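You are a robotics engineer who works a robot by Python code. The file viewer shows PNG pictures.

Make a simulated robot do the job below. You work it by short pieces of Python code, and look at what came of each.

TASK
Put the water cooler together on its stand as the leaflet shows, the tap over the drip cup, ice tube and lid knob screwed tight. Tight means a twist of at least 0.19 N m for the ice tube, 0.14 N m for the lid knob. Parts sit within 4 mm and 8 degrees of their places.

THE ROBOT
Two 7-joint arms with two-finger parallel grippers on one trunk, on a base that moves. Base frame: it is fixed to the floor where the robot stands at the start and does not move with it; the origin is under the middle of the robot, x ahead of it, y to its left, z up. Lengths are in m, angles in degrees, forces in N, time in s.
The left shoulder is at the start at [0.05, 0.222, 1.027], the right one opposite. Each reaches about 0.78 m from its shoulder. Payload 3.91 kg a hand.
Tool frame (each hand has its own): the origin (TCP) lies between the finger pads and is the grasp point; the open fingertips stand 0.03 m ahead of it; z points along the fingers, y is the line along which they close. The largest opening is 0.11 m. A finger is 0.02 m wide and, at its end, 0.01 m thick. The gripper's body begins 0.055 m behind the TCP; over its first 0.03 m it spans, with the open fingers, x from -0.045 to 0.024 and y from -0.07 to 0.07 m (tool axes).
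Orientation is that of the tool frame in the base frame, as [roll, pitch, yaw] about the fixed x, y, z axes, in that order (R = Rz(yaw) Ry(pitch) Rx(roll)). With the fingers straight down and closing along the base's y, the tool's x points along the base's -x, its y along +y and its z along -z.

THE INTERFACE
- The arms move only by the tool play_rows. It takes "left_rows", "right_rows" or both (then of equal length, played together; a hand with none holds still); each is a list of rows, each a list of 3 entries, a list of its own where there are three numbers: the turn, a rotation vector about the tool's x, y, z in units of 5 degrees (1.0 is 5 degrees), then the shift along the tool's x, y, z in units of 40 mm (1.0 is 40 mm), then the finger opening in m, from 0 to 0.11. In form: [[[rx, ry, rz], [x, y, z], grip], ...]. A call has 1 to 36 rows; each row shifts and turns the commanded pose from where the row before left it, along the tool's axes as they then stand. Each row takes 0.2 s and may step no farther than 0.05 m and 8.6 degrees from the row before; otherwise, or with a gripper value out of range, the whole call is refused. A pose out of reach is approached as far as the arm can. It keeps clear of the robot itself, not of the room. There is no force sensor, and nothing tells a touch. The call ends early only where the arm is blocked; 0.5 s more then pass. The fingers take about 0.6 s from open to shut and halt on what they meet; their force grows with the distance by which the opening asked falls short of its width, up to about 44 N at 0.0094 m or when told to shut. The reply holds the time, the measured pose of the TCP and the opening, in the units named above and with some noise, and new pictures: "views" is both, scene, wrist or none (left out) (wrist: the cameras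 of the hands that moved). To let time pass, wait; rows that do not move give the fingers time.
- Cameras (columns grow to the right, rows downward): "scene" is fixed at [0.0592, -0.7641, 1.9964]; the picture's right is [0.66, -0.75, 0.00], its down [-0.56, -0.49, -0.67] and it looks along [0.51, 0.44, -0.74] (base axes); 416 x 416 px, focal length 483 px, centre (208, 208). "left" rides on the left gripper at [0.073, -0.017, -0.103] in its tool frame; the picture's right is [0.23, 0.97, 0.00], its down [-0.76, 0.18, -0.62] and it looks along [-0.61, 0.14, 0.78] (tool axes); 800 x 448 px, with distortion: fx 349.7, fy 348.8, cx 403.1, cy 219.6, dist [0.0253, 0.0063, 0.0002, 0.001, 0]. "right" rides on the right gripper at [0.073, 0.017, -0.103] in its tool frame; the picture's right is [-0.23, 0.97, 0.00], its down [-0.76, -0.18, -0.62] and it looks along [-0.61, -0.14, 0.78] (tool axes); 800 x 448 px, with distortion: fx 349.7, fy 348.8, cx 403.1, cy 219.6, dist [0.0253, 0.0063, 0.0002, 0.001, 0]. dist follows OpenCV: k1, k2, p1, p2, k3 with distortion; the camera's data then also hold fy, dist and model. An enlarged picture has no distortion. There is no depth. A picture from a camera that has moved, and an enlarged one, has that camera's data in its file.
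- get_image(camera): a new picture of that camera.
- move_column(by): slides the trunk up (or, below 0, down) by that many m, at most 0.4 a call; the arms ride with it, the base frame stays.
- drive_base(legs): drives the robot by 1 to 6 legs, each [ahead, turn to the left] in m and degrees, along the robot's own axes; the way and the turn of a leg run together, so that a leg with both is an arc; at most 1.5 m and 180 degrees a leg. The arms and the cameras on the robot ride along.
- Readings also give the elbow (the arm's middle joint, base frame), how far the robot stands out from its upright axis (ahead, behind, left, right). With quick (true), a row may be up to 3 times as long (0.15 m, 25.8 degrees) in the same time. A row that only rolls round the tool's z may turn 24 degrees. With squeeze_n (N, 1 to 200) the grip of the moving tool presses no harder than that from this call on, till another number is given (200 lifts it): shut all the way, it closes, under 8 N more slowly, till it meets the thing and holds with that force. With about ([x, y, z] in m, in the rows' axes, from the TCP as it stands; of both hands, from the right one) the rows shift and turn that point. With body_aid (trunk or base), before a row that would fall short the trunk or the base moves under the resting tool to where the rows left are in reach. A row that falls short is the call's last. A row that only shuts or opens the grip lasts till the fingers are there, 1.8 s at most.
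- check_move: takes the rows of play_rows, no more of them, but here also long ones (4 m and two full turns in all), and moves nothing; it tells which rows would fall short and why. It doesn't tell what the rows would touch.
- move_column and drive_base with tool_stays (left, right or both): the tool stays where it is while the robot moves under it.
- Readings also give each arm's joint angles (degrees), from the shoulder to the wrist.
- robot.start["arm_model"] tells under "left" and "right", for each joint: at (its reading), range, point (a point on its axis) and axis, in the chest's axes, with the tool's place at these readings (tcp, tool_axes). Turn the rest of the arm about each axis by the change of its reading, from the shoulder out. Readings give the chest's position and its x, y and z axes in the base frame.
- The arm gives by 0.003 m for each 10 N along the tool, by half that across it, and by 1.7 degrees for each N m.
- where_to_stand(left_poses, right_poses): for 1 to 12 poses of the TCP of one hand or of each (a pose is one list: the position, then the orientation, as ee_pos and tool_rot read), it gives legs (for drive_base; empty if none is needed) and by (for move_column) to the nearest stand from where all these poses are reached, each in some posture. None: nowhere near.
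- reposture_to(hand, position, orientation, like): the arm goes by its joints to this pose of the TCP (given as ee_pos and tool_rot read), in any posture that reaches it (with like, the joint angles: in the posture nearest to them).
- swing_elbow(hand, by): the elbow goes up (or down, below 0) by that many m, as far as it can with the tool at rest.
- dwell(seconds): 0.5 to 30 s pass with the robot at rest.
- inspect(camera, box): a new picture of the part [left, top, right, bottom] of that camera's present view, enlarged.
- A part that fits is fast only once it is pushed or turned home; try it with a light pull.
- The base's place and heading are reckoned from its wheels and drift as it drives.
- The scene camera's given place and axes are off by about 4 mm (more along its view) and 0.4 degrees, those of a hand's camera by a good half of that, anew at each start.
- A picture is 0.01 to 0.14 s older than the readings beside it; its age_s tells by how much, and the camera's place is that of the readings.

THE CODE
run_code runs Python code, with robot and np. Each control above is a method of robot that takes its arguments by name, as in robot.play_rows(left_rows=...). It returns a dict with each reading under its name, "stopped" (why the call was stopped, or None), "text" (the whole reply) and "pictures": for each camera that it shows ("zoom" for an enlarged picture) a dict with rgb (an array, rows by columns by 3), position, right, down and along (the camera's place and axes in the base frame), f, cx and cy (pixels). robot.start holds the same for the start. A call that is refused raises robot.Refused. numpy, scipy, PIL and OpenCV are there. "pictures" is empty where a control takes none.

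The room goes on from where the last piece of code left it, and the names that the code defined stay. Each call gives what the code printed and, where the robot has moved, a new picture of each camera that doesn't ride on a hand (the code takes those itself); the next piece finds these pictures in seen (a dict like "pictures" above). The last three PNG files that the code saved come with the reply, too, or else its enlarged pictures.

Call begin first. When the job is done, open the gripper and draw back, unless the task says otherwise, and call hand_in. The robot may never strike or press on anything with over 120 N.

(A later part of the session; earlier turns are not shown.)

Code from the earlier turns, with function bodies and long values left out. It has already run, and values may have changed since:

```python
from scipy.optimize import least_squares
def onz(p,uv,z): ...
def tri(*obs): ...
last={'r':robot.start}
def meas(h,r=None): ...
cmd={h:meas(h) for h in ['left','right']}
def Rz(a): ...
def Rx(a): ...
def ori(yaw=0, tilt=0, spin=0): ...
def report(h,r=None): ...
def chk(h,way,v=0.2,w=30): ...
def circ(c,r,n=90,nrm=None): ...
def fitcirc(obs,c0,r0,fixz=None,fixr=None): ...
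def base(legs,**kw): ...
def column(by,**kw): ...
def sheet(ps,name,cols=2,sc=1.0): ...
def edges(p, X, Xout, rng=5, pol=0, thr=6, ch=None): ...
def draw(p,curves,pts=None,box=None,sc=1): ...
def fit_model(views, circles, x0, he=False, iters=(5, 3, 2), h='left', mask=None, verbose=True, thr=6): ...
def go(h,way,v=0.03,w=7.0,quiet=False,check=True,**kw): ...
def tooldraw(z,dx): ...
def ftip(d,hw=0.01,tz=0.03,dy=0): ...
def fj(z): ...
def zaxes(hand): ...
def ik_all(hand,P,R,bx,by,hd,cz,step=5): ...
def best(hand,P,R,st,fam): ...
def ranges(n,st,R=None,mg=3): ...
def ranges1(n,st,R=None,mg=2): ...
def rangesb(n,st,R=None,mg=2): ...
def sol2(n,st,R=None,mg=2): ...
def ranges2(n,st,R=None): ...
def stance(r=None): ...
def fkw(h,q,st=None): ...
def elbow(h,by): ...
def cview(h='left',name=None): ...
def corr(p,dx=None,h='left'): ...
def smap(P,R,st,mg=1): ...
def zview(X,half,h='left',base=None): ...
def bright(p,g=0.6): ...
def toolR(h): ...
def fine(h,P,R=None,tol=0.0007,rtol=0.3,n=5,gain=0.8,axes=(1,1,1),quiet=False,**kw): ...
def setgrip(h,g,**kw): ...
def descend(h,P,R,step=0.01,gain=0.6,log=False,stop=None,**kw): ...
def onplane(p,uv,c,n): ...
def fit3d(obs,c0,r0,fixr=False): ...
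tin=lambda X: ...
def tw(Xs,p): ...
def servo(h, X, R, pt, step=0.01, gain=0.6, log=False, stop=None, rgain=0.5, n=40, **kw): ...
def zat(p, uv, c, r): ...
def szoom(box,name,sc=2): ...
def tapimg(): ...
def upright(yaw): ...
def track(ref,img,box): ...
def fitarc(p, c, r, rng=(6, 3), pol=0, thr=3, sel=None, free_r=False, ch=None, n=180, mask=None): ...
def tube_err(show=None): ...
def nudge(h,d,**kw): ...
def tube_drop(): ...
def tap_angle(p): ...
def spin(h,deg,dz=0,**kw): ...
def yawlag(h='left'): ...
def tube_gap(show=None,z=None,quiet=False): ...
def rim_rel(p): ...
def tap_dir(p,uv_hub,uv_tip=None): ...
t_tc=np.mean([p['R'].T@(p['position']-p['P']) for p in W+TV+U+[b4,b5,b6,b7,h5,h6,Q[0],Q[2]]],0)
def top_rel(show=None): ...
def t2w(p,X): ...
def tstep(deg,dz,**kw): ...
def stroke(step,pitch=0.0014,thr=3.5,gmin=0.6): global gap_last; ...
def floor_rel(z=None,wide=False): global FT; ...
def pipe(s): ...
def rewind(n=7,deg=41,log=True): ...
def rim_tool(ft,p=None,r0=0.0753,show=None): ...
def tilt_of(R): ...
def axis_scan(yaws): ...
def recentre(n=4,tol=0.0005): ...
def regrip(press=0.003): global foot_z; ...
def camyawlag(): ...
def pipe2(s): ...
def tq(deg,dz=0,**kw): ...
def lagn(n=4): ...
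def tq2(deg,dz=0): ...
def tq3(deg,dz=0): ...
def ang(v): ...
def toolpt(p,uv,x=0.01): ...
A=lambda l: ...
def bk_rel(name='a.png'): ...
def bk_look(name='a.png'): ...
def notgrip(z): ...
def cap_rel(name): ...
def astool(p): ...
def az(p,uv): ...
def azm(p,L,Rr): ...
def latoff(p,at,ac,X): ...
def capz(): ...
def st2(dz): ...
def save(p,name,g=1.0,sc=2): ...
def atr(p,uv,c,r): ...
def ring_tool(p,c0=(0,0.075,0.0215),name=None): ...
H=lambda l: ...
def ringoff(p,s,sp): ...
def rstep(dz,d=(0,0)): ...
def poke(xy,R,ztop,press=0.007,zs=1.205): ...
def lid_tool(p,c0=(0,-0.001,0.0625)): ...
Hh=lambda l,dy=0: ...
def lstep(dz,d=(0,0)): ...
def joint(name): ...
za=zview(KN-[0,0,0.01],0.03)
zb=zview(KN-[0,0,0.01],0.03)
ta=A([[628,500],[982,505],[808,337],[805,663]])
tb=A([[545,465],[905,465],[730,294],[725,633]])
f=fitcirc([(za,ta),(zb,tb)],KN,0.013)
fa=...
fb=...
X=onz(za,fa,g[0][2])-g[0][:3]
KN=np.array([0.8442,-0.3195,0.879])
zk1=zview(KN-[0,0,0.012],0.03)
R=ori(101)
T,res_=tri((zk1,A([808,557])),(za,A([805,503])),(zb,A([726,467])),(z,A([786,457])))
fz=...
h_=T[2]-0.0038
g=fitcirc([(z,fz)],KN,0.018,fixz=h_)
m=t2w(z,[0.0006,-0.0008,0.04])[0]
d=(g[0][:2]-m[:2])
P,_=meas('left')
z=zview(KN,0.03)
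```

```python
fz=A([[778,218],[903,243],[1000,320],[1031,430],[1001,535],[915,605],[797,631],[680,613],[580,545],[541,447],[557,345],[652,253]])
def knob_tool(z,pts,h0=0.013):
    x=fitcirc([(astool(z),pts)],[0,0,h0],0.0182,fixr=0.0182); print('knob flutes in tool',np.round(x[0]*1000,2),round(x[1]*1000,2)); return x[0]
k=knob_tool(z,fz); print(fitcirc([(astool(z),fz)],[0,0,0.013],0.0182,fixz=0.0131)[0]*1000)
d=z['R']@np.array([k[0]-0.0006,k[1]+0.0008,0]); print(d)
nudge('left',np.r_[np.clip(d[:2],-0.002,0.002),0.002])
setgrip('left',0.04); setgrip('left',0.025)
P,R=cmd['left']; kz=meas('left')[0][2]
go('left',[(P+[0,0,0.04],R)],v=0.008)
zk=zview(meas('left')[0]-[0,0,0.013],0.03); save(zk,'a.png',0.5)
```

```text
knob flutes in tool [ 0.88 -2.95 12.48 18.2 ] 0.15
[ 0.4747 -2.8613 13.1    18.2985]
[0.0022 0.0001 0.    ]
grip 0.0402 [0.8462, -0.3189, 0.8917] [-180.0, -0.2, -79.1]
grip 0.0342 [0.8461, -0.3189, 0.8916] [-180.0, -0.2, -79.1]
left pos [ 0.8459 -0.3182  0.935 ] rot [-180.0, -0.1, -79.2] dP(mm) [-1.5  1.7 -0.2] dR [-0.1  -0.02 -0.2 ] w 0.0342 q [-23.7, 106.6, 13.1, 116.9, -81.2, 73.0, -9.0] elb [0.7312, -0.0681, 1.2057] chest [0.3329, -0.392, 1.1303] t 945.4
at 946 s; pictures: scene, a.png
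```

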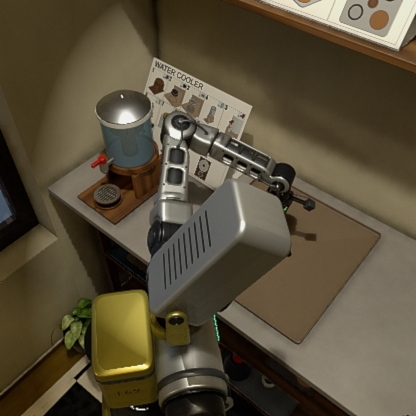

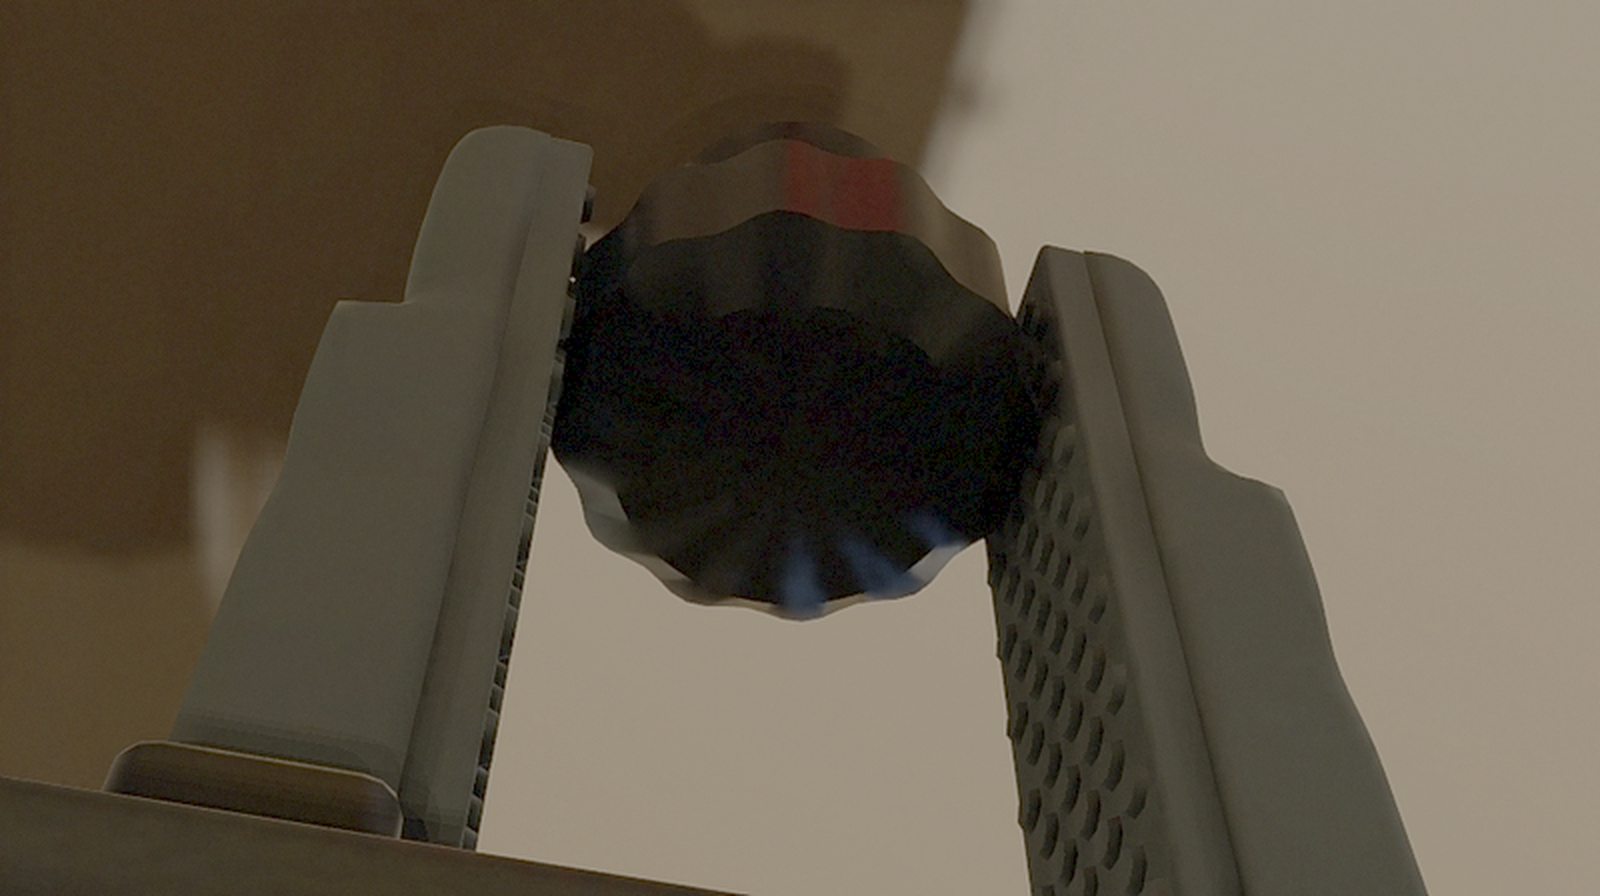

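```python
fz=A([[785,210],[908,236],[1008,312],[1005,527],[920,594],[802,620],[686,601],[590,533],[550,440],[660,243]])
k=knob_tool(zk,fz,0.015)
knT=np.array([k[0],k[1],0.038])
go('left',[([0.85,-0.28,1.03],ori(130))],v=0.025)
r=column(0.10)
r=base([[0,17.6]])
R=ori(323)
way=[([0.78,-0.05,1.2],ori(200)),([0.77,0.03,1.26],ori(250)),([0.756,0.171,1.26],ori(300)),([0.756,0.171,1.252],R)]
chk('left',way+[([0.756,0.171,1.222],R),([0.756,0.171,1.222],ori(230)),([0.756,0.171,1.222],ori(140)),([0.756,0.171,1.222],ori(50))])
report('left')
```

```text
knob flutes in tool [ 0.03 -0.32 14.52 18.2 ] 0.12
left pos [ 0.8484 -0.2822  1.0306] rot [179.8, -0.1, -49.7] dP(mm) [-1.6 -2.2  0.6] dR [-0.21  0.09  0.3 ] w 0.0342 q [7.4, 96.4, 5.4, 115.1, -78.6, 98.7, 15.4] elb [0.7092, -0.0348, 1.1697] chest [0.3319, -0.3917, 1.1338] t 947.4
None [0.3323, -0.3923, 1.2311] [-0.474, 0.009] 949.1
None [0.3352, -0.3917, -22.5] [0.3323, -0.3919, 1.2311] 950.8 [0.431, 0.293, 0.581, 0.558]
every row is in reach
left pos [ 0.7943 -0.1353  1.1294] rot [179.9, -0.1, -32.8] dP(mm) [0. 0. 0.] dR [0. 0. 0.] w 0.0342 q [6.9, 97.1, 6.1, 114.8, -77.9, 98.7, 15.1] elb [0.5885, 0.0637, 1.2715] chest [0.3323, -0.3919, 1.2311] t 950.8
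at 951 s; pictures: scene
```

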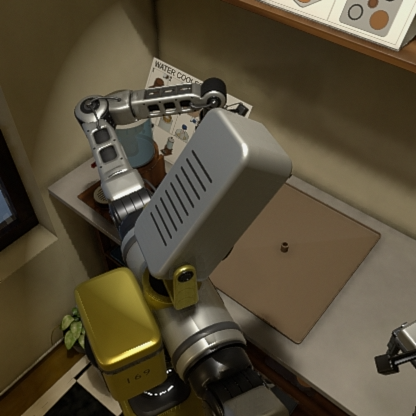

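```python
go('left',way,v=0.025,w=7)
descend('left',[0.756,0.171,1.247],R,step=0.01,gain=0.6)
z=zview([0.756,0.171,1.2],0.03); save(z,'a.png',0.6)
BXK=[107,80,133,106]; s=szoom(BXK,'b.png',2); print(t2w(z,knT)); report('left')
```

```text
left pos [0.756  0.1705 1.2527] rot [179.8, -0.3, 143.0] dP(mm) [ 0.  -0.5  0.7] dR [ 0.34  0.12 -0.  ] w 0.0345 q [24.4, 128.1, -40.3, 63.2, -55.4, 96.9, 119.5] elb [0.5003, 0.0412, 1.3948] chest [0.3322, -0.3922, 1.2315] t 956.9
[[0.7552 0.1697 1.2075]]
left pos [0.7549 0.1719 1.2466] rot [-179.8, 0.0, 143.2] dP(mm) [-1.1  0.6  0.3] dR [-0.02  0.17  0.2 ] w 0.0345 q [25.1, 127.7, -41.2, 63.6, -55.3, 96.4, 119.5] elb [0.5008, 0.0422, 1.3913] chest [0.3322, -0.3921, 1.2315] t 958.0
at 958 s; pictures: scene, a.png, b.png
```

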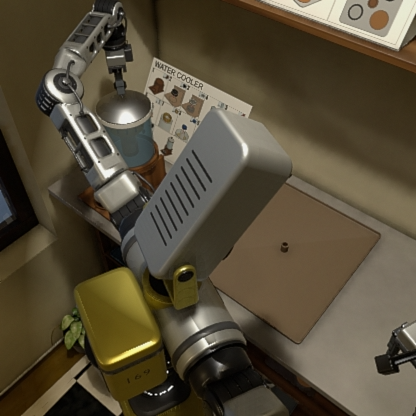

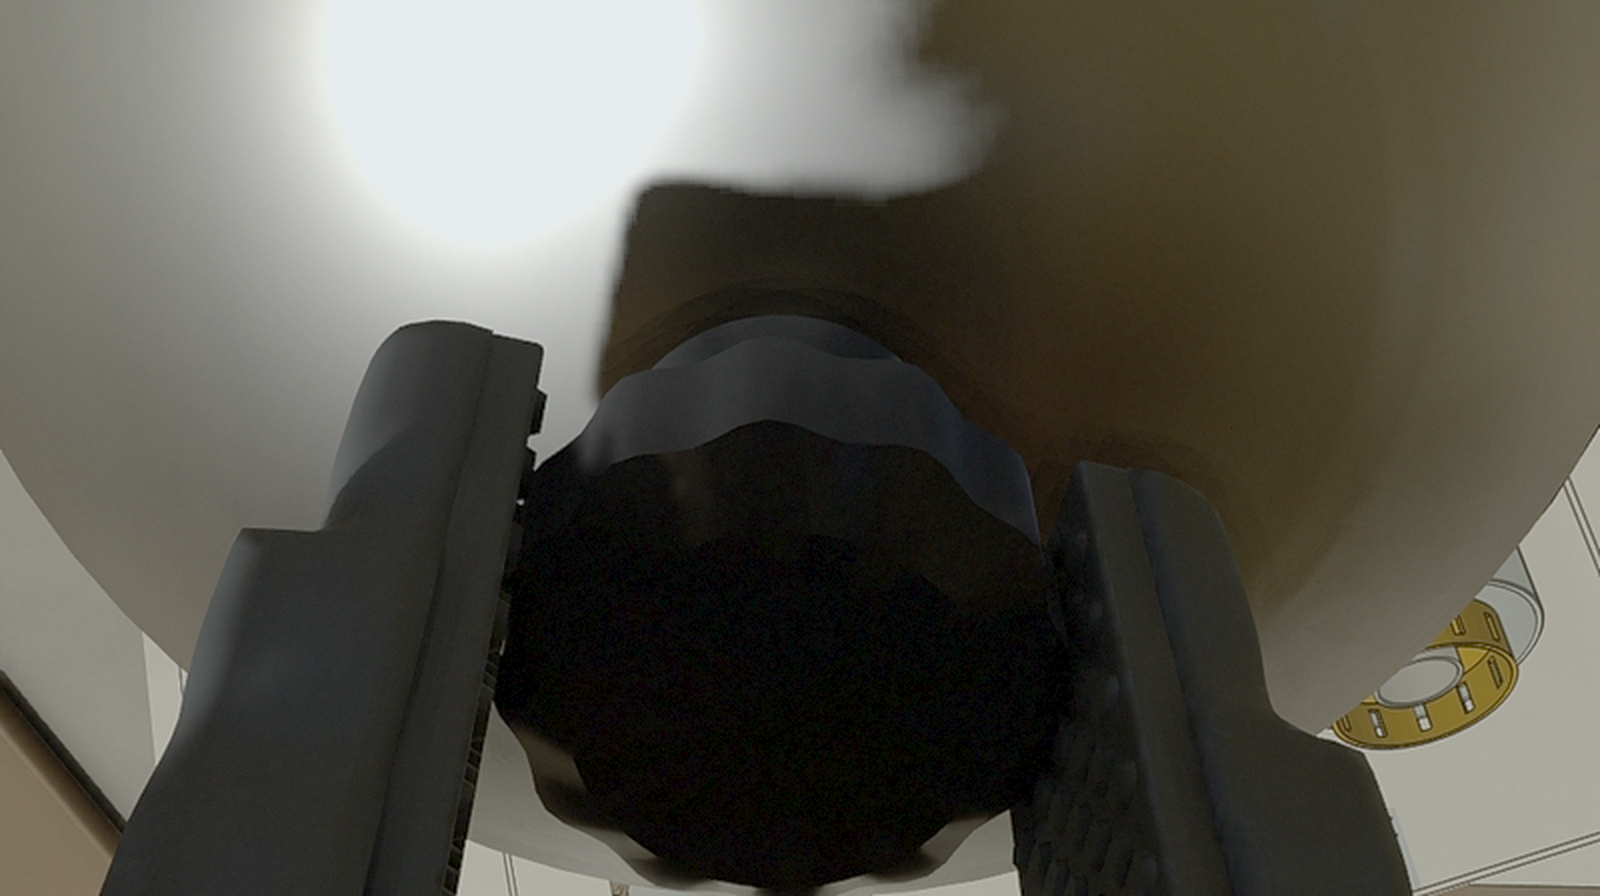

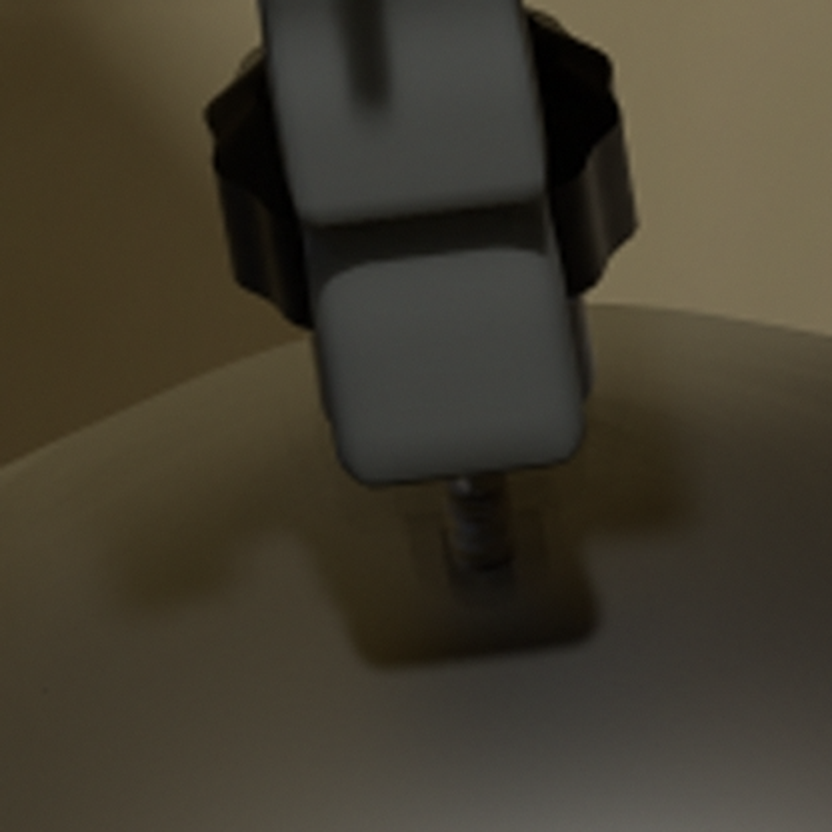

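```python
def lid_rel(p,zedge=1.1562,quiet=False):
    q=astool(p); h0=t2w(p,[0,0,0])[0][2]-zedge; c0=np.array([0,0,h0]); r0=0.079
    for g in (8,3):
        uv,idx=edges(q,circ(c0,r0,360),circ(c0,r0+1e-3,360),g,0,3); uv=uv[((uv[:,0]<290)|(uv[:,0]>520))&(uv[:,1]>3)&(uv[:,1]<230)]
        X=onz(q,uv,c0[2]); s_=least_squares(lambda x:(np.hypot(X[:,0]-x[0],X[:,1]-x[1])-x[2])*1000,[c0[0],c0[1],r0],loss='cauchy',f_scale=0.2,x_scale=1e-3); c0[:2]=s_.x[:2]; r0=s_.x[2]
    C=t_tc+(c0-t_tc)*0.07902/r0
    if not quiet: print('lid centre in tool',np.round(C*1000,2),len(uv),round(float(np.median(np.abs(s_.fun))),2))
    return C
lid_rel(z['full'])
C0=cmd['left'][0].copy()
nudge('left',[0,0,0.022])
z=zview([0.756,0.171,1.2],0.02); save(z,'a.png',0.5); lid_rel(z['full'])
save(s,'b.png',0.5)
```

```text
lid centre in tool [ 0.87  0.19 89.16] 136 0.08
lid centre in tool [  1.29  -0.89 112.42] 114 0.05
at 960 s; pictures: scene, a.png, b.png
```

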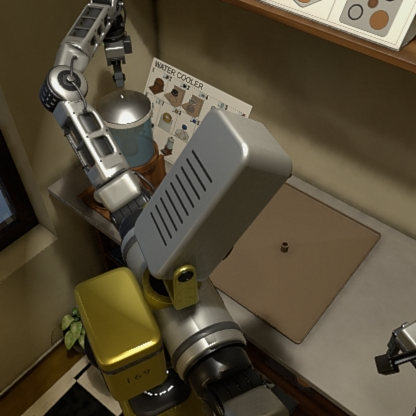

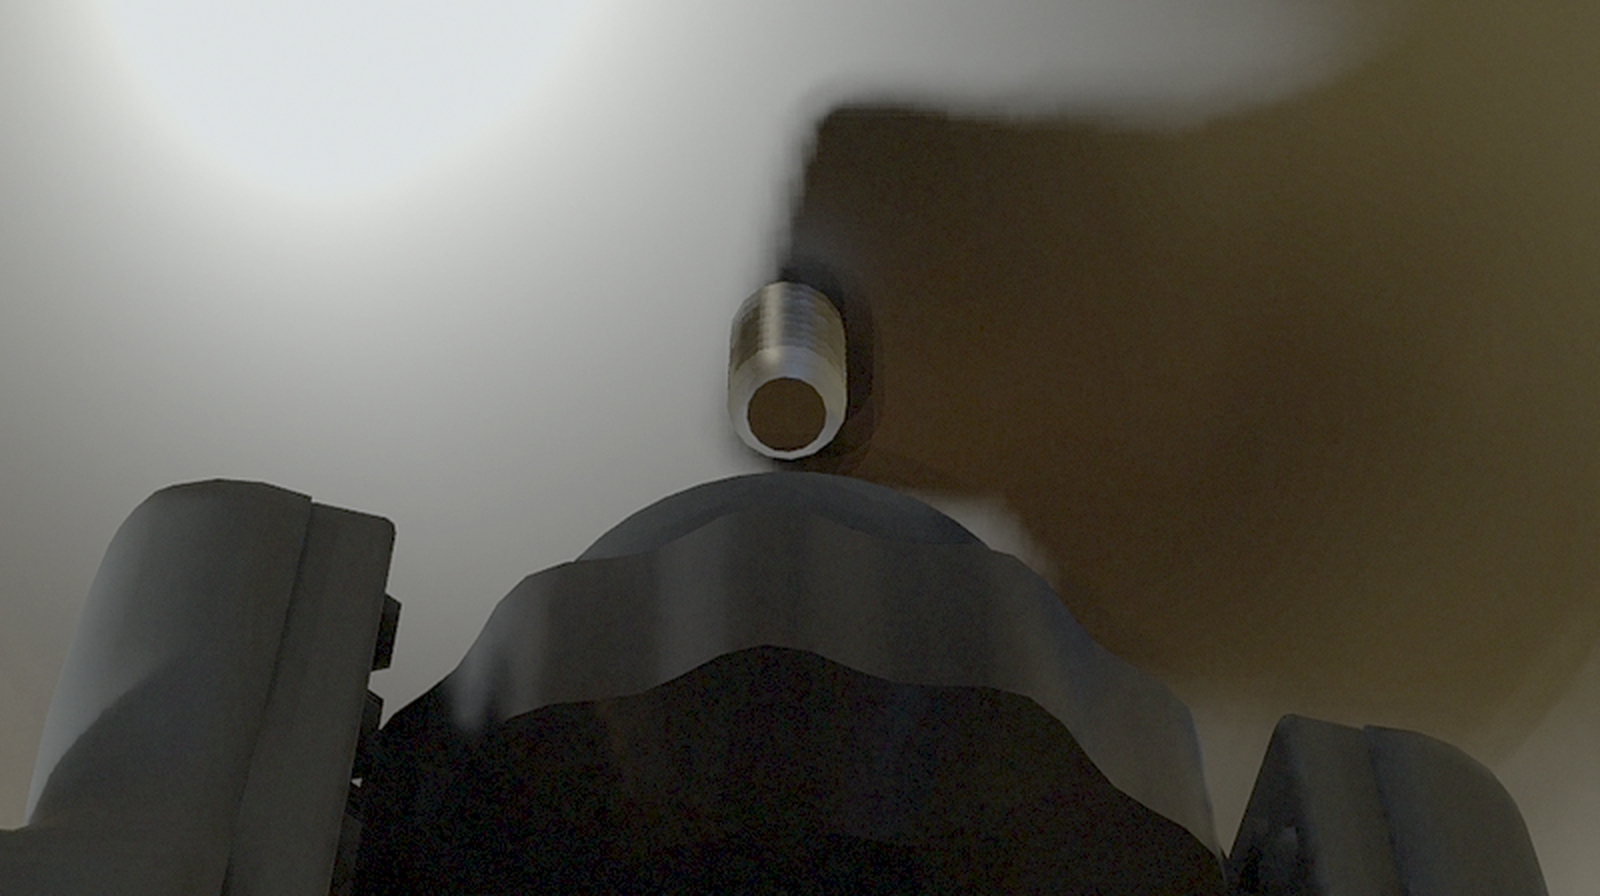

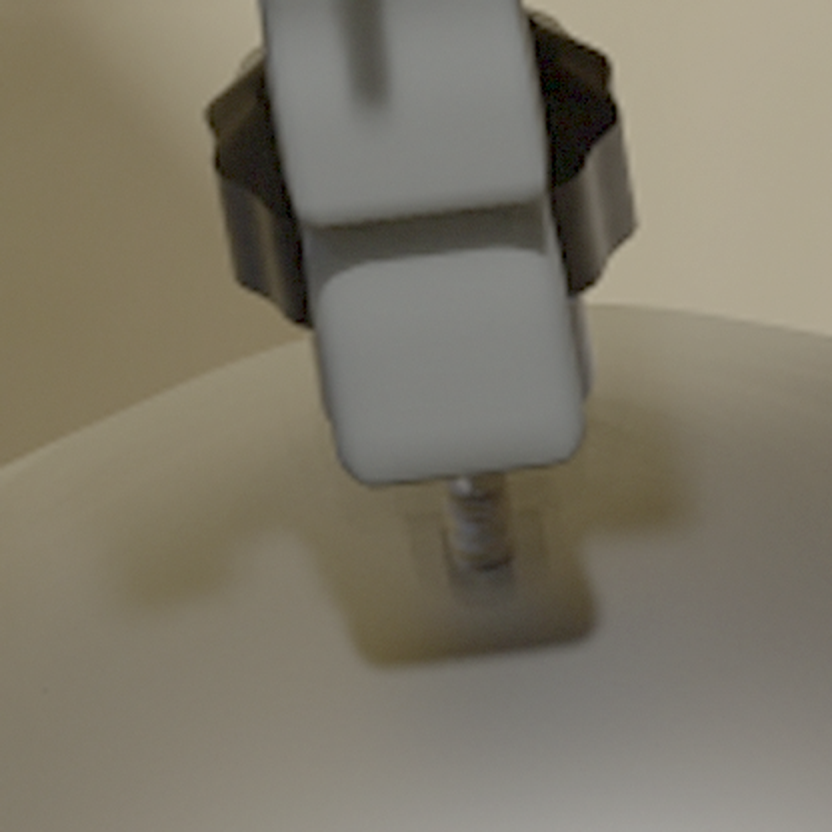

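```python
zt=astool(z); C=lid_rel(z['full'])
sp=onz(zt,A([787,414]),C[2]-0.040); print('stud top',sp*1000,'minus lid centre',(sp-C)*1000)
ft=fitcirc([(zt,A([[575,562],[640,510],[720,479],[790,472],[860,480],[930,507],[992,550]]))],[0,0,0.038],0.012,fixz=0.038); print('foot',ft[0]*1000)
rad=np.array([t_tc[0],t_tc[1],0]); rad/=np.linalg.norm(rad); lat=np.cross([0,0,1],rad); print('lat stud-foot',(sp-ft[0][:3])@lat*1000,'lat lid-knT',(C-knT)@lat*1000)
nudge('left',[0,0,-0.022]); nudge('left',[0,0,-0.008])
p=cview('left'); C=lid_rel(p); print('lat',(C-knT)@lat*1000,'rad',(C-knT)@rad*1000,p['P'])
s=szoom(BXK,None); save(s,'b.png',0.5)
```

```text
lid centre in tool [  1.29  -0.89 112.42] 114 0.05
stud top [ 1.0637 -0.8793 72.4238] minus lid centre [ -0.2244   0.0153 -40.    ]
foot [ 2.0592 -1.0214 38.     11.7173]
lat stud-foot -0.0969490639959509 lat lid-knT -0.263809401465168
lid centre in tool [ 1.9   0.1  82.78] 139 0.08
lat 0.8466630137273622 rad 1.7189846917635538 [0.7558 0.1711 1.2398]
at 963 s; pictures: scene, b.png
```

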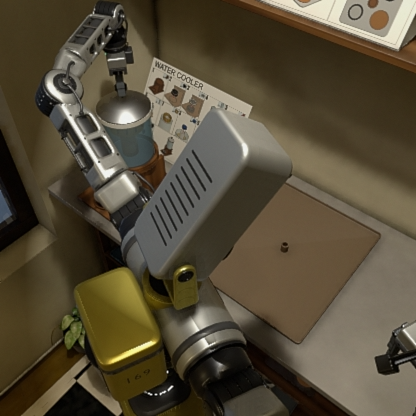

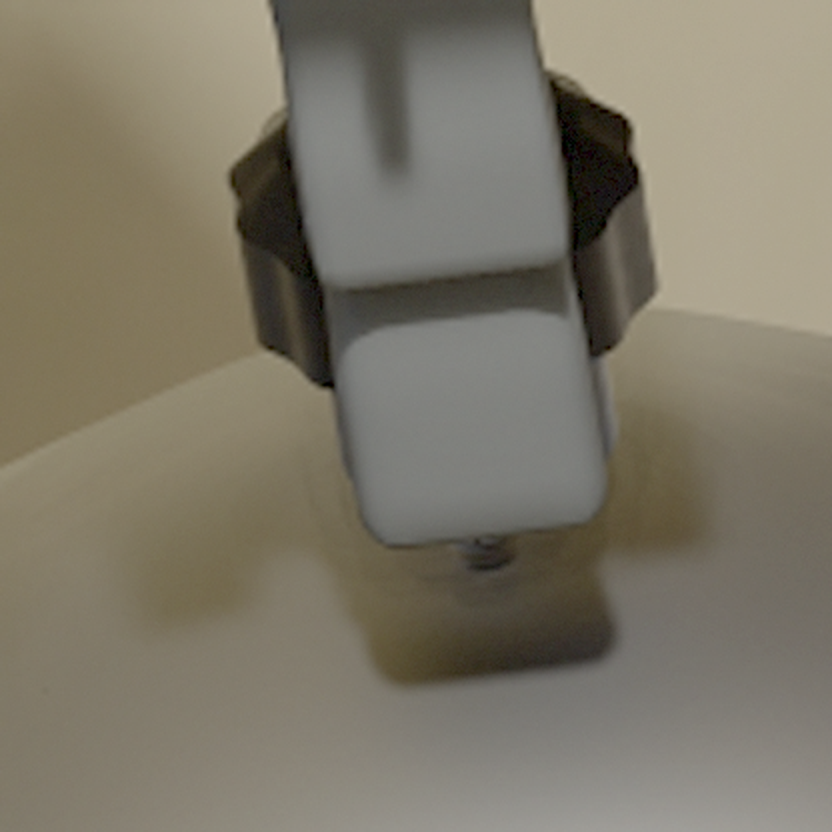

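```python
LT=np.array([0.001,-0.00073])
def kstep(dz,gain=0.8,C=None):
    d=np.zeros(3) if C is None else cmd['left'][1]@np.r_[(C[:2]-LT)*gain,0]
    nudge('left',[d[0],d[1],dz]); p=cview('left'); C=lid_rel(p,quiet=True); P=p['P']
    print('aim %.4f'%cmd['left'][0][2],P,'lag',np.round((P-cmd['left'][0])*1000,1),'lid in tool',np.round(C*1000,2),'rot',np.round(yawlag(),2)); return C,p
C,p=kstep(-0.002,1.0,C)
C,p=kstep(-0.0015,0.8,C)
save(szoom(BXK,None),'a.png',0.5)
for i in range(7):
    C,p=kstep(-0.0015,0.6,C if i<2 else None)
    if (p['P']-cmd['left'][0])[2]>0.003: break
save(szoom(BXK,None),'b.png',0.5)
```

```text
aim 1.2363 [0.7558 0.1719 1.2368] lag [ 0.  -0.6  0.5] lid in tool [ 0.51 -0.77 79.92] rot [-0.1   0.23  0.1 ]
aim 1.2348 [0.7561 0.1723 1.2358] lag [0.  0.1 1. ] lid in tool [ 0.49 -0.82 78.84] rot [-0.1   0.23  0.1 ]
aim 1.2333 [0.7547 0.1716 1.2339] lag [-1.6 -0.4  0.6] lid in tool [ 0.99 -0.75 77.18] rot [ 0.04  0.25 -0.  ]
aim 1.2318 [0.7556 0.1716 1.2326] lag [-0.7 -0.4  0.8] lid in tool [ 1.55 -0.56 76.25] rot [ 0.04  0.25 -0.  ]
aim 1.2303 [0.7563 0.1716 1.2318] lag [ 0.  -0.4  1.5] lid in tool [ 0.76 -0.85 73.77] rot [-0.02  0.17 -0.  ]
aim 1.2288 [0.7559 0.1712 1.2314] lag [-0.4 -0.8  2.6] lid in tool [ 0.82 -0.82 73.73] rot [ 0.2   0.13 -0.  ]
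aim 1.2273 [0.7559 0.1712 1.2314] lag [-0.4 -0.8  4.1] lid in tool [ 0.85 -0.86 73.71] rot [0.14 0.05 0.1 ]
at 970 s; pictures: scene, a.png, b.png
```

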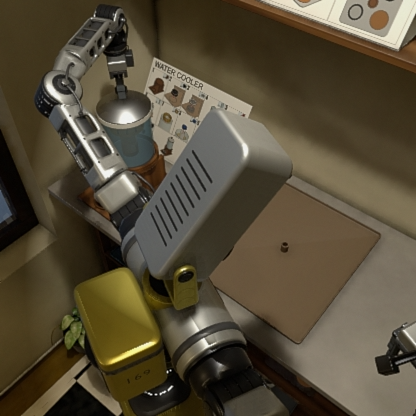

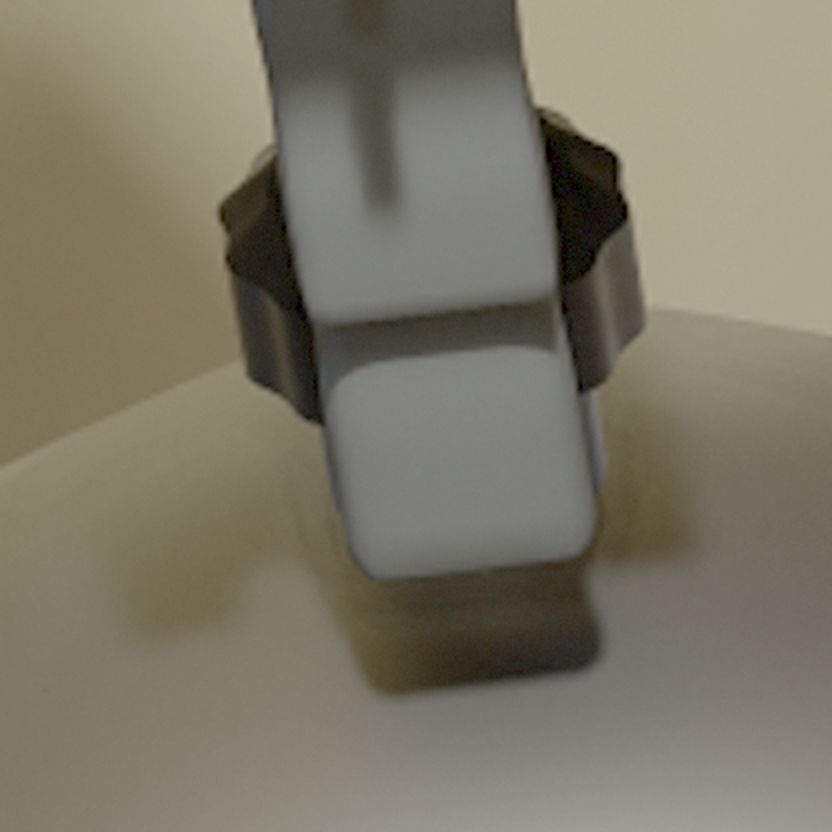

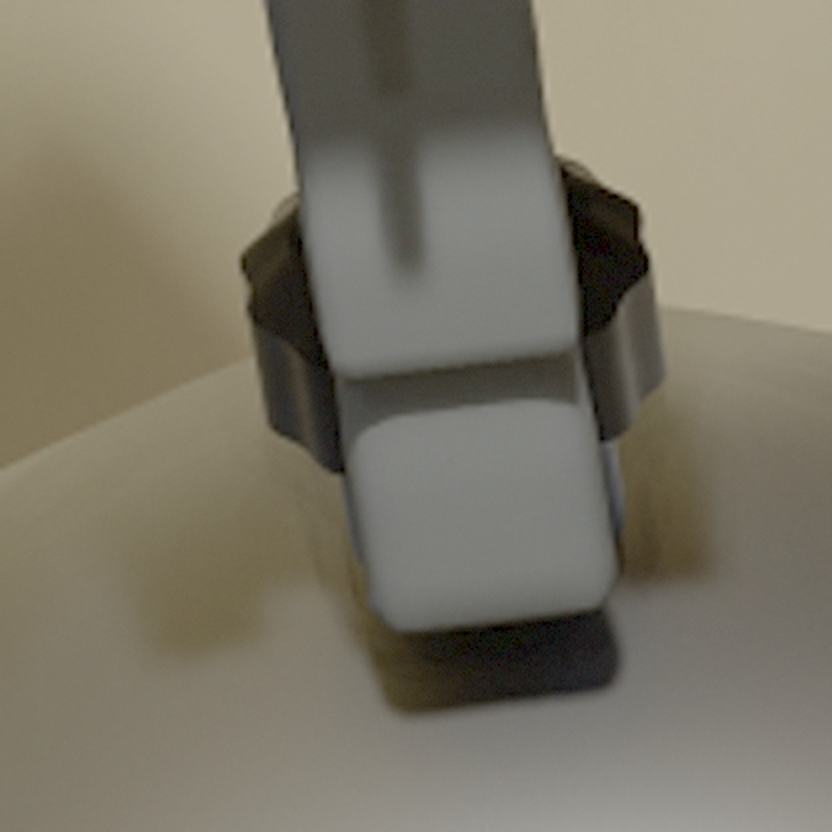

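```python
def curyaw():
    R=cmd['left'][1]; return (np.degrees(np.arctan2(R[1,0],R[0,0]))+180)%360
tot=0
def kturn(deg,dz=0,w=7):
    global tot
    go('left',[(cmd['left'][0]+[0,0,dz],Rz(deg)@cmd['left'][1])],quiet=True,check=False,w=w); tot+=-deg
    p=cview('left'); C=lid_rel(p,quiet=True); P=p['P']; a=yawlag()
    print('tot %.0f yaw %.0f'%(tot,curyaw()),'z %.4f'%P[2],'lag',np.round((P-cmd['left'][0])*1000,1),'lid',np.round(C*1000,2),'rot',np.round(a,2),'q7',last['r']['left_joint angles'][6]); return C,a[2],p
for i in range(9):
    C,a,p=kturn(-30,-0.00008)
    if a>0.8: break
save(p,'a.png',0.6); save(szoom(BXK,None),'b.png',0.5)
```

```text
tot 30 yaw 293 z 1.2313 lag [-0.4 -0.8  4.1] lid [ 0.82 -0.85 73.62] rot [0.23 0.01 0.4 ] q7 92.2
tot 60 yaw 263 z 1.2313 lag [-0.4 -0.8  4.2] lid [ 2.25 -1.18 73.  ] rot [0.12 0.01 0.5 ] q7 63.7
tot 90 yaw 233 z 1.2312 lag [-0.3 -0.9  4.1] lid [ 0.89 -0.99 73.49] rot [ 0.05 -0.14 -0.  ] q7 34.2
tot 120 yaw 203 z 1.2300 lag [-0.1 -1.1  3. ] lid [ 0.68 -0.96 73.41] rot [-0.08 -0.27  0.3 ] q7 5.3
tot 150 yaw 173 z 1.2300 lag [-0.6 -1.4  3.1] lid [ 0.76 -0.96 73.32] rot [-0.02 -0.32  0.5 ] q7 -24.6
tot 180 yaw 143 z 1.2298 lag [-0.4 -1.4  3. ] lid [ 0.75 -0.87 73.22] rot [-0.32 -0.29  0.3 ] q7 -54.9
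tot 210 yaw 113 z 1.2297 lag [-0.3 -1.2  3. ] lid [ 0.7  -0.9  73.12] rot [-0.33 -0.05  0.2 ] q7 -85.3
tot 240 yaw 83 z 1.2297 lag [-0.4 -1.2  3. ] lid [ 0.57 -0.81 73.05] rot [-0.31  0.12  0.1 ] q7 -115.4
tot 270 yaw 53 z 1.2296 lag [-0.5 -1.1  3. ] lid [ 1.01 -0.81 73.04] rot [-0.21  0.26 -0.  ] q7 -144.8
at 986 s; pictures: scene, a.png, b.png
```

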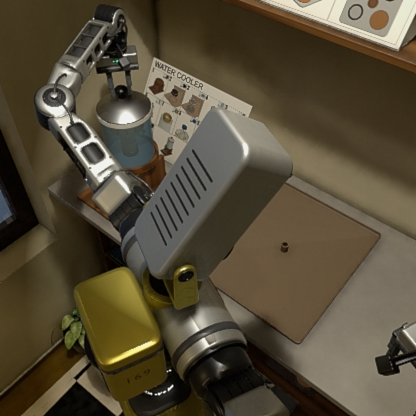

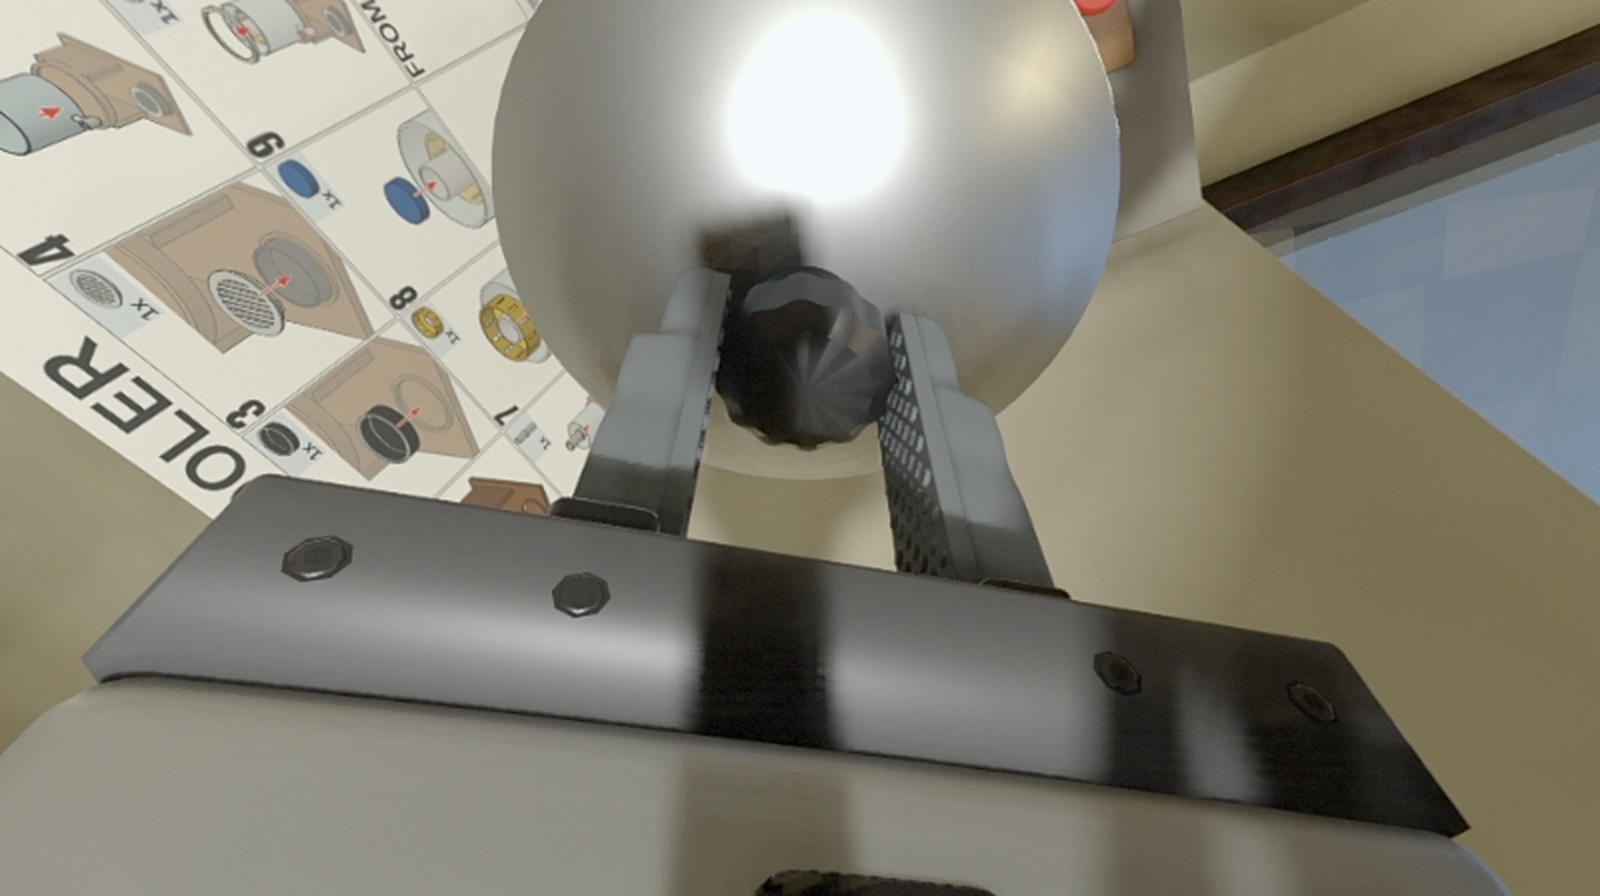

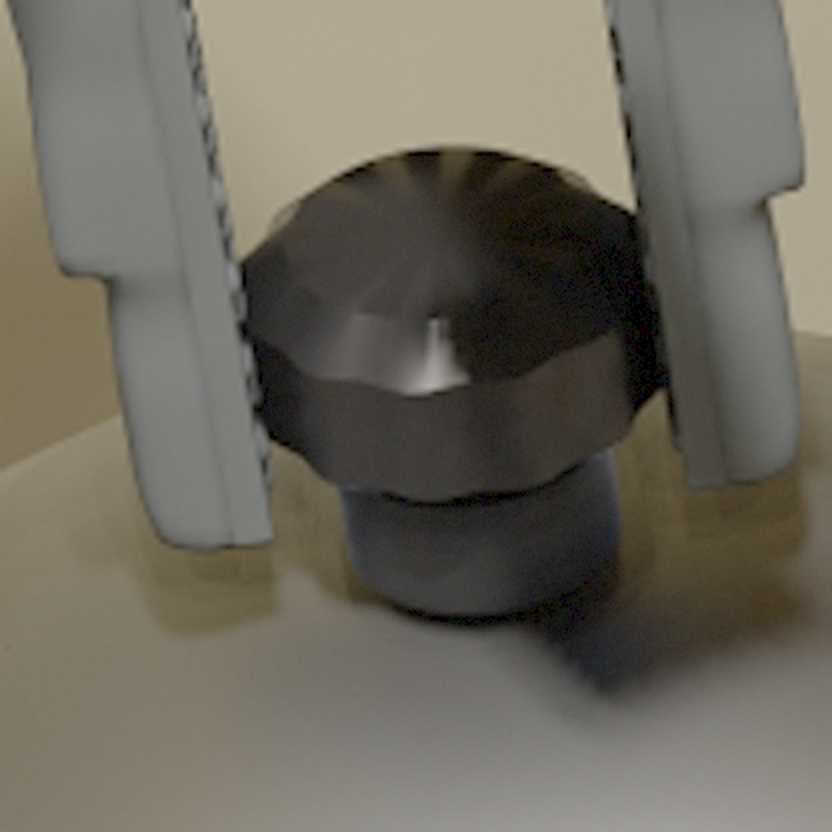

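```python
def kregrip(back=270):
    lag=(meas('left')[0]-cmd['left'][0])[2]
    nudge('left',[0,0,0.003]); setgrip('left',0.038); setgrip('left',0.05)
    go('left',[(cmd['left'][0]+[0,0,0.0005],Rz(back)@cmd['left'][1])],quiet=True,check=False,w=8)
    p=cview('left'); C=lid_rel(p); 
    d=cmd['left'][1]@np.r_[(C[:2]-[0.0008,-0.0009])*0.9,0]; dz=np.clip(0.0742-C[2],-0.003,0.003)
    nudge('left',[d[0],d[1],dz]); p=cview('left'); C=lid_rel(p)
    setgrip('left',0.04); setgrip('left',0.025)
    p=cview('left'); C=lid_rel(p); b=(p['P']-cmd['left'][0])[2]
    nudge('left',[0,0,-0.0035]); print('base lag %.1f'%(b*1000),'yaw lag',np.round(yawlag(),2))
kregrip()
for i in range(9):
    C,a,p=kturn(-30,-0.00008)
    if a>0.75: break
save(szoom(BXK,None),'b.png',0.5); save(p,'a.png',0.8,1)
```

```text
grip 0.0384 [0.7567, 0.1733, 1.2305] [180.0, -0.1, -127.0]
grip 0.0503 [0.7568, 0.1734, 1.2304] [180.0, -0.1, -127.0]
STOPPED None
clock: 989.7
left_ee_pos: [0.7561, 0.1725, 1.2301]
left_tool_rot: [-179.8, 0.1, -156.9]
left_gripper_width: 0.0503
left_joint angles: [53.6, 110.3, -33.1, 65.7, -87.6, 114.8, -172.6]
left_elbow: [0.5067, 0.0822, 1.3]
left hand out of reach, approached as far as the arm can: row 5 (row 5: joint 6, 7 at its end (1 is at the shoulder); short by 0.001 m and 8.0 degrees)
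right_ee_pos: [0.515, -0.812, 1.2416]
right_tool_rot: [-180.0, 4.8, 157.5]
right_gripper_width: 0.11
right_joint angles: [-7.5, 115.6, 35.6, 116.2, 122.2, -96.9, 39.2]
right_elbow: [0.2303, -0.8736, 1.3647]
left joints allow a turn about the tool's z of: [0.0, -340.0]
trunk travel left (down, up): [-0.473, 0.009]
robot x, y, heading: [0.3352, -0.3918, -22.5]
stands out: [0.367, 0.293, 0.738, 0.558]
chest position: [0.3316, -0.3911, 1.2311]
chest axes: [[0.9257, -0.3783, 0.0001], [0.3783, 0.9257, 0.0], [-0.0001, 0.0, 1.0]]
Traceback (most recent call last):
  File "code212", line 11, in <module>
    kregrip()
    ~~~~~~~^^
  File "code212", line 4, in kregrip
    go('left',[(cmd['left'][0]+[0,0,0.0005],Rz(back)@cmd['left'][1])],quiet=True,check=False,w=8)
    ~~^^^^^^^^^^^^^^^^^^^^^^^^^^^^^^^^^^^^^^^^^^^^^^^^^^^^^^^^^^^^^^^^^^^^^^^^^^^^^^^^^^^^^^^^^^^
  File "code23", line 13, in go
    print('STOPPED',r['stopped']); print(r['text']); sync(h); grip[h]=g; raise RuntimeError('stopped')
                                                                         ^^^^^^^^^^^^^^^^^^^^^^^^^^^^^
RuntimeError: stopped
at 990 s; pictures: scene
```

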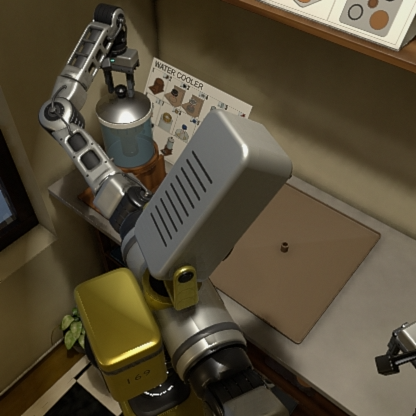

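```python
def kregrip(to=323,opened=False):
    if not opened:
        nudge('left',[0,0,0.003]); setgrip('left',0.038); setgrip('left',0.05)
    y0=curyaw(); P=cmd['left'][0]+[0,0,0.0005]
    go('left',[(P,ori(y0+(to-y0)*k/4)) for k in (1,2,3,4)],quiet=True,check=False,w=8)
    for i in range(2):
        p=cview('left'); C=lid_rel(p)
        d=cmd['left'][1]@np.r_[(C[:2]-[0.0008,-0.0009])*0.9,0]; dz=np.clip(0.0740-C[2],-0.003,0.003)
        if i==1 and np.linalg.norm(d)<0.0006: break
        nudge('left',[d[0],d[1],dz if i==0 else 0])
    setgrip('left',0.04); setgrip('left',0.025)
    p=cview('left'); C=lid_rel(p); b=(p['P']-cmd['left'][0])[2]
    nudge('left',[0,0,-0.0035]); print('base lag %.1f'%(b*1000),'yaw lag',np.round(yawlag(),2))
print(curyaw())
kregrip(323,True)
for i in range(9):
    C,a,p=kturn(-30,-0.00008)
    if a>0.75: break
save(szoom(BXK,None),'b.png',0.5); save(p,'a.png',0.8,1)
```

```text
23.099999999999994
lid centre in tool [ 2.24  0.8  73.63] 139 0.06
lid centre in tool [ 0.98 -0.49 75.19] 141 0.05
grip 0.0404 [0.7562, 0.1728, 1.2318] [-179.9, -0.2, 142.9]
grip 0.0341 [0.7562, 0.1729, 1.2318] [-179.9, -0.2, 142.9]
lid centre in tool [ 0.9  -0.67 75.15] 144 0.06
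base lag 0.8 yaw lag [ 0.06  0.08 -0.1 ]
tot 300 yaw 293 z 1.2317 lag [ 0.  -1.7  4.3] lid [ 0.89 -0.8  75.07] rot [ 0.18  0.08 -0.1 ] q7 84.6
tot 330 yaw 263 z 1.2316 lag [-0.1 -1.7  4.3] lid [ 1.06 -1.25 74.57] rot [ 0.39 -0.15  0.2 ] q7 57.4
tot 360 yaw 233 z 1.2312 lag [-0.5 -2.3  4. ] lid [ 0.8  -0.92 74.67] rot [ 0.24 -0.18  0.  ] q7 29.3
tot 390 yaw 203 z 1.2311 lag [-0.6 -2.2  4. ] lid [ 0.46 -0.97 74.63] rot [ 0.06 -0.41  0.1 ] q7 0.9
tot 420 yaw 173 z 1.2310 lag [-0.6 -2.4  3.9] lid [ 0.62 -0.85 74.65] rot [-0.14 -0.29  0.2 ] q7 -27.5
tot 450 yaw 143 z 1.2309 lag [-0.7 -2.4  3.9] lid [ 0.74 -0.81 74.45] rot [-0.1 -0.3  0.3] q7 -56.5
tot 480 yaw 113 z 1.2309 lag [-0.7 -2.5  4. ] lid [ 0.98 -0.85 74.36] rot [ 0.  -0.   0.3] q7 -85.5
tot 510 yaw 83 z 1.2308 lag [-0.7 -2.7  4. ] lid [ 0.97 -0.72 74.23] rot [-0.  -0.   0.4] q7 -115.3
tot 540 yaw 53 z 1.2307 lag [-0.8 -2.7  4. ] lid [ 1.32 -0.76 74.25] rot [ 0.08 -0.06  0.1 ] q7 -145.0
at 1019 s; pictures: scene, b.png, a.png
```

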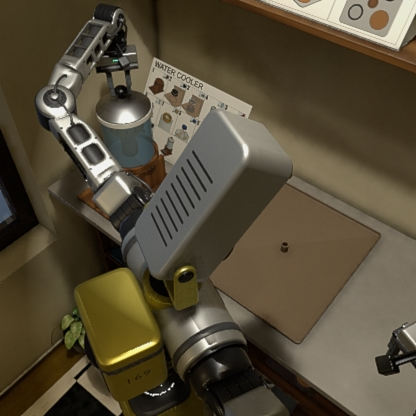

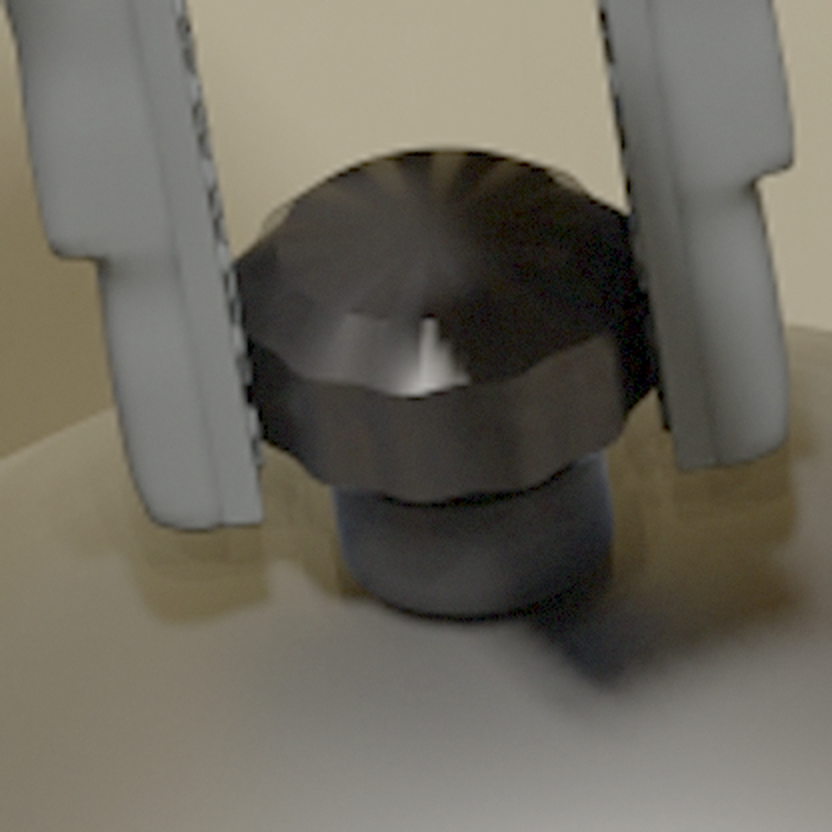

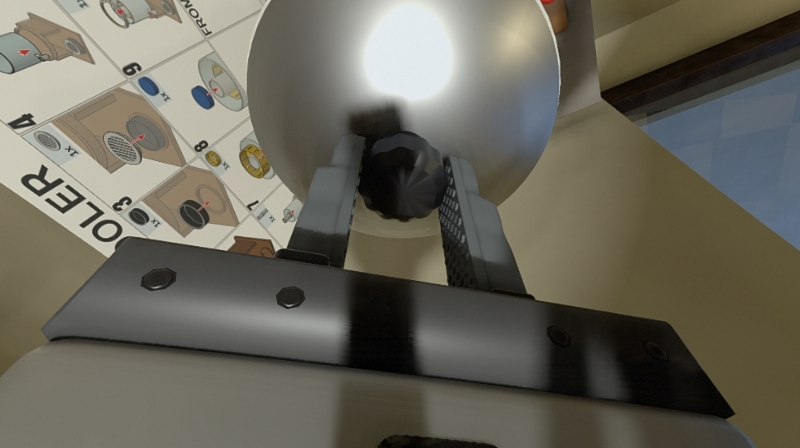

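```python
def lever_dir(p):
    im=p['rgb'].astype(float); m=(im[...,0]>2.2*im[...,1]+8)&(im[...,0]>2.0*im[...,2]+8)&(im[...,0]>35)
    v,u_=np.nonzero(m)
    if len(v)<15: return None
    X=np.atleast_2d(onz(p,np.c_[u_,v],1.035)); c=t2w(p,lid_rel(p,quiet=True))[0]; d=X[:,:2]-c[:2]; r=np.linalg.norm(d,axis=1); a=np.degrees(np.arctan2(d[:,1],d[:,0]))%360
    k=(r>0.128)&(r<0.165)&(np.abs(a-180)<60)
    return None if k.sum()<15 else (round(float(np.median(a[k])),1),int(k.sum()))
def stroke2():
    kregrip(323); nudge('left',[0,0,-0.0015])
    for i in range(9):
        C,a,p=kturn(-30,-0.00008); ld=lever_dir(p)
        if ld: print('     lever',ld)
        if a>0.72: return p,True
    return p,False
print(lever_dir(p))
p,hit=stroke2()
save(szoom(BXK,None),'b.png',0.5); save(p,'a.png',0.8,1)
```

```text
None
grip 0.0382 [0.7556, 0.1724, 1.2296] [179.9, 0.0, -126.9]
grip 0.0501 [0.7556, 0.1723, 1.2297] [179.9, 0.0, -126.9]
lid centre in tool [ 0.98 -0.83 75.84] 141 0.08
lid centre in tool [ 1.03 -0.76 73.66] 143 0.06
grip 0.0403 [0.7561, 0.1722, 1.2304] [-180.0, -0.3, 142.8]
grip 0.0343 [0.7561, 0.1723, 1.2304] [180.0, -0.1, 143.0]
lid centre in tool [ 1.03 -0.84 73.7 ] 144 0.06
base lag 2.0 yaw lag [ 0.2  0.1 -0.1]
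tot 570 yaw 293 z 1.2302 lag [ 0.1 -2.4  6.9] lid [ 0.99 -0.93 73.63] rot [0.32 0.03 0.2 ] q7 77.9
tot 600 yaw 263 z 1.2302 lag [-0.1 -2.5  7. ] lid [ 0.99 -1.04 73.4 ] rot [ 0.39 -0.15  0.3 ] q7 51.8
     lever (182.5, 505)
tot 630 yaw 233 z 1.2301 lag [-0.2 -2.5  6.9] lid [ 0.87 -0.98 73.2 ] rot [ 0.18 -0.26  0.1 ] q7 24.9
     lever (182.3, 58)
tot 660 yaw 203 z 1.2300 lag [-0.2 -2.4  6.9] lid [ 0.61 -0.95 73.24] rot [ 0.25 -0.33  0.3 ] q7 -2.3
tot 690 yaw 173 z 1.2299 lag [-0.3 -2.2  6.9] lid [ 0.75 -0.9  73.21] rot [-0.15 -0.38 -0.  ] q7 -30.6
tot 720 yaw 143 z 1.2298 lag [-0.3 -2.2  6.9] lid [ 0.9  -0.76 73.04] rot [-0.12 -0.16  0.5 ] q7 -58.5
tot 750 yaw 113 z 1.2303 lag [ 0.2 -2.2  7.5] lid [ 1.2  -0.74 72.96] rot [ 0.08 -0.18  0.3 ] q7 -87.1
tot 780 yaw 83 z 1.2303 lag [ 0.1 -2.2  7.5] lid [ 1.21 -0.63 72.82] rot [-0.02 -0.2   0.1 ] q7 -116.4
     lever (183.2, 548)
tot 810 yaw 53 z 1.2301 lag [ 0.3 -2.2  7.4] lid [ 1.61 -0.64 72.78] rot [-0.12 -0.16  0.2 ] q7 -145.5
at 1049 s; pictures: scene, b.png, a.png
```

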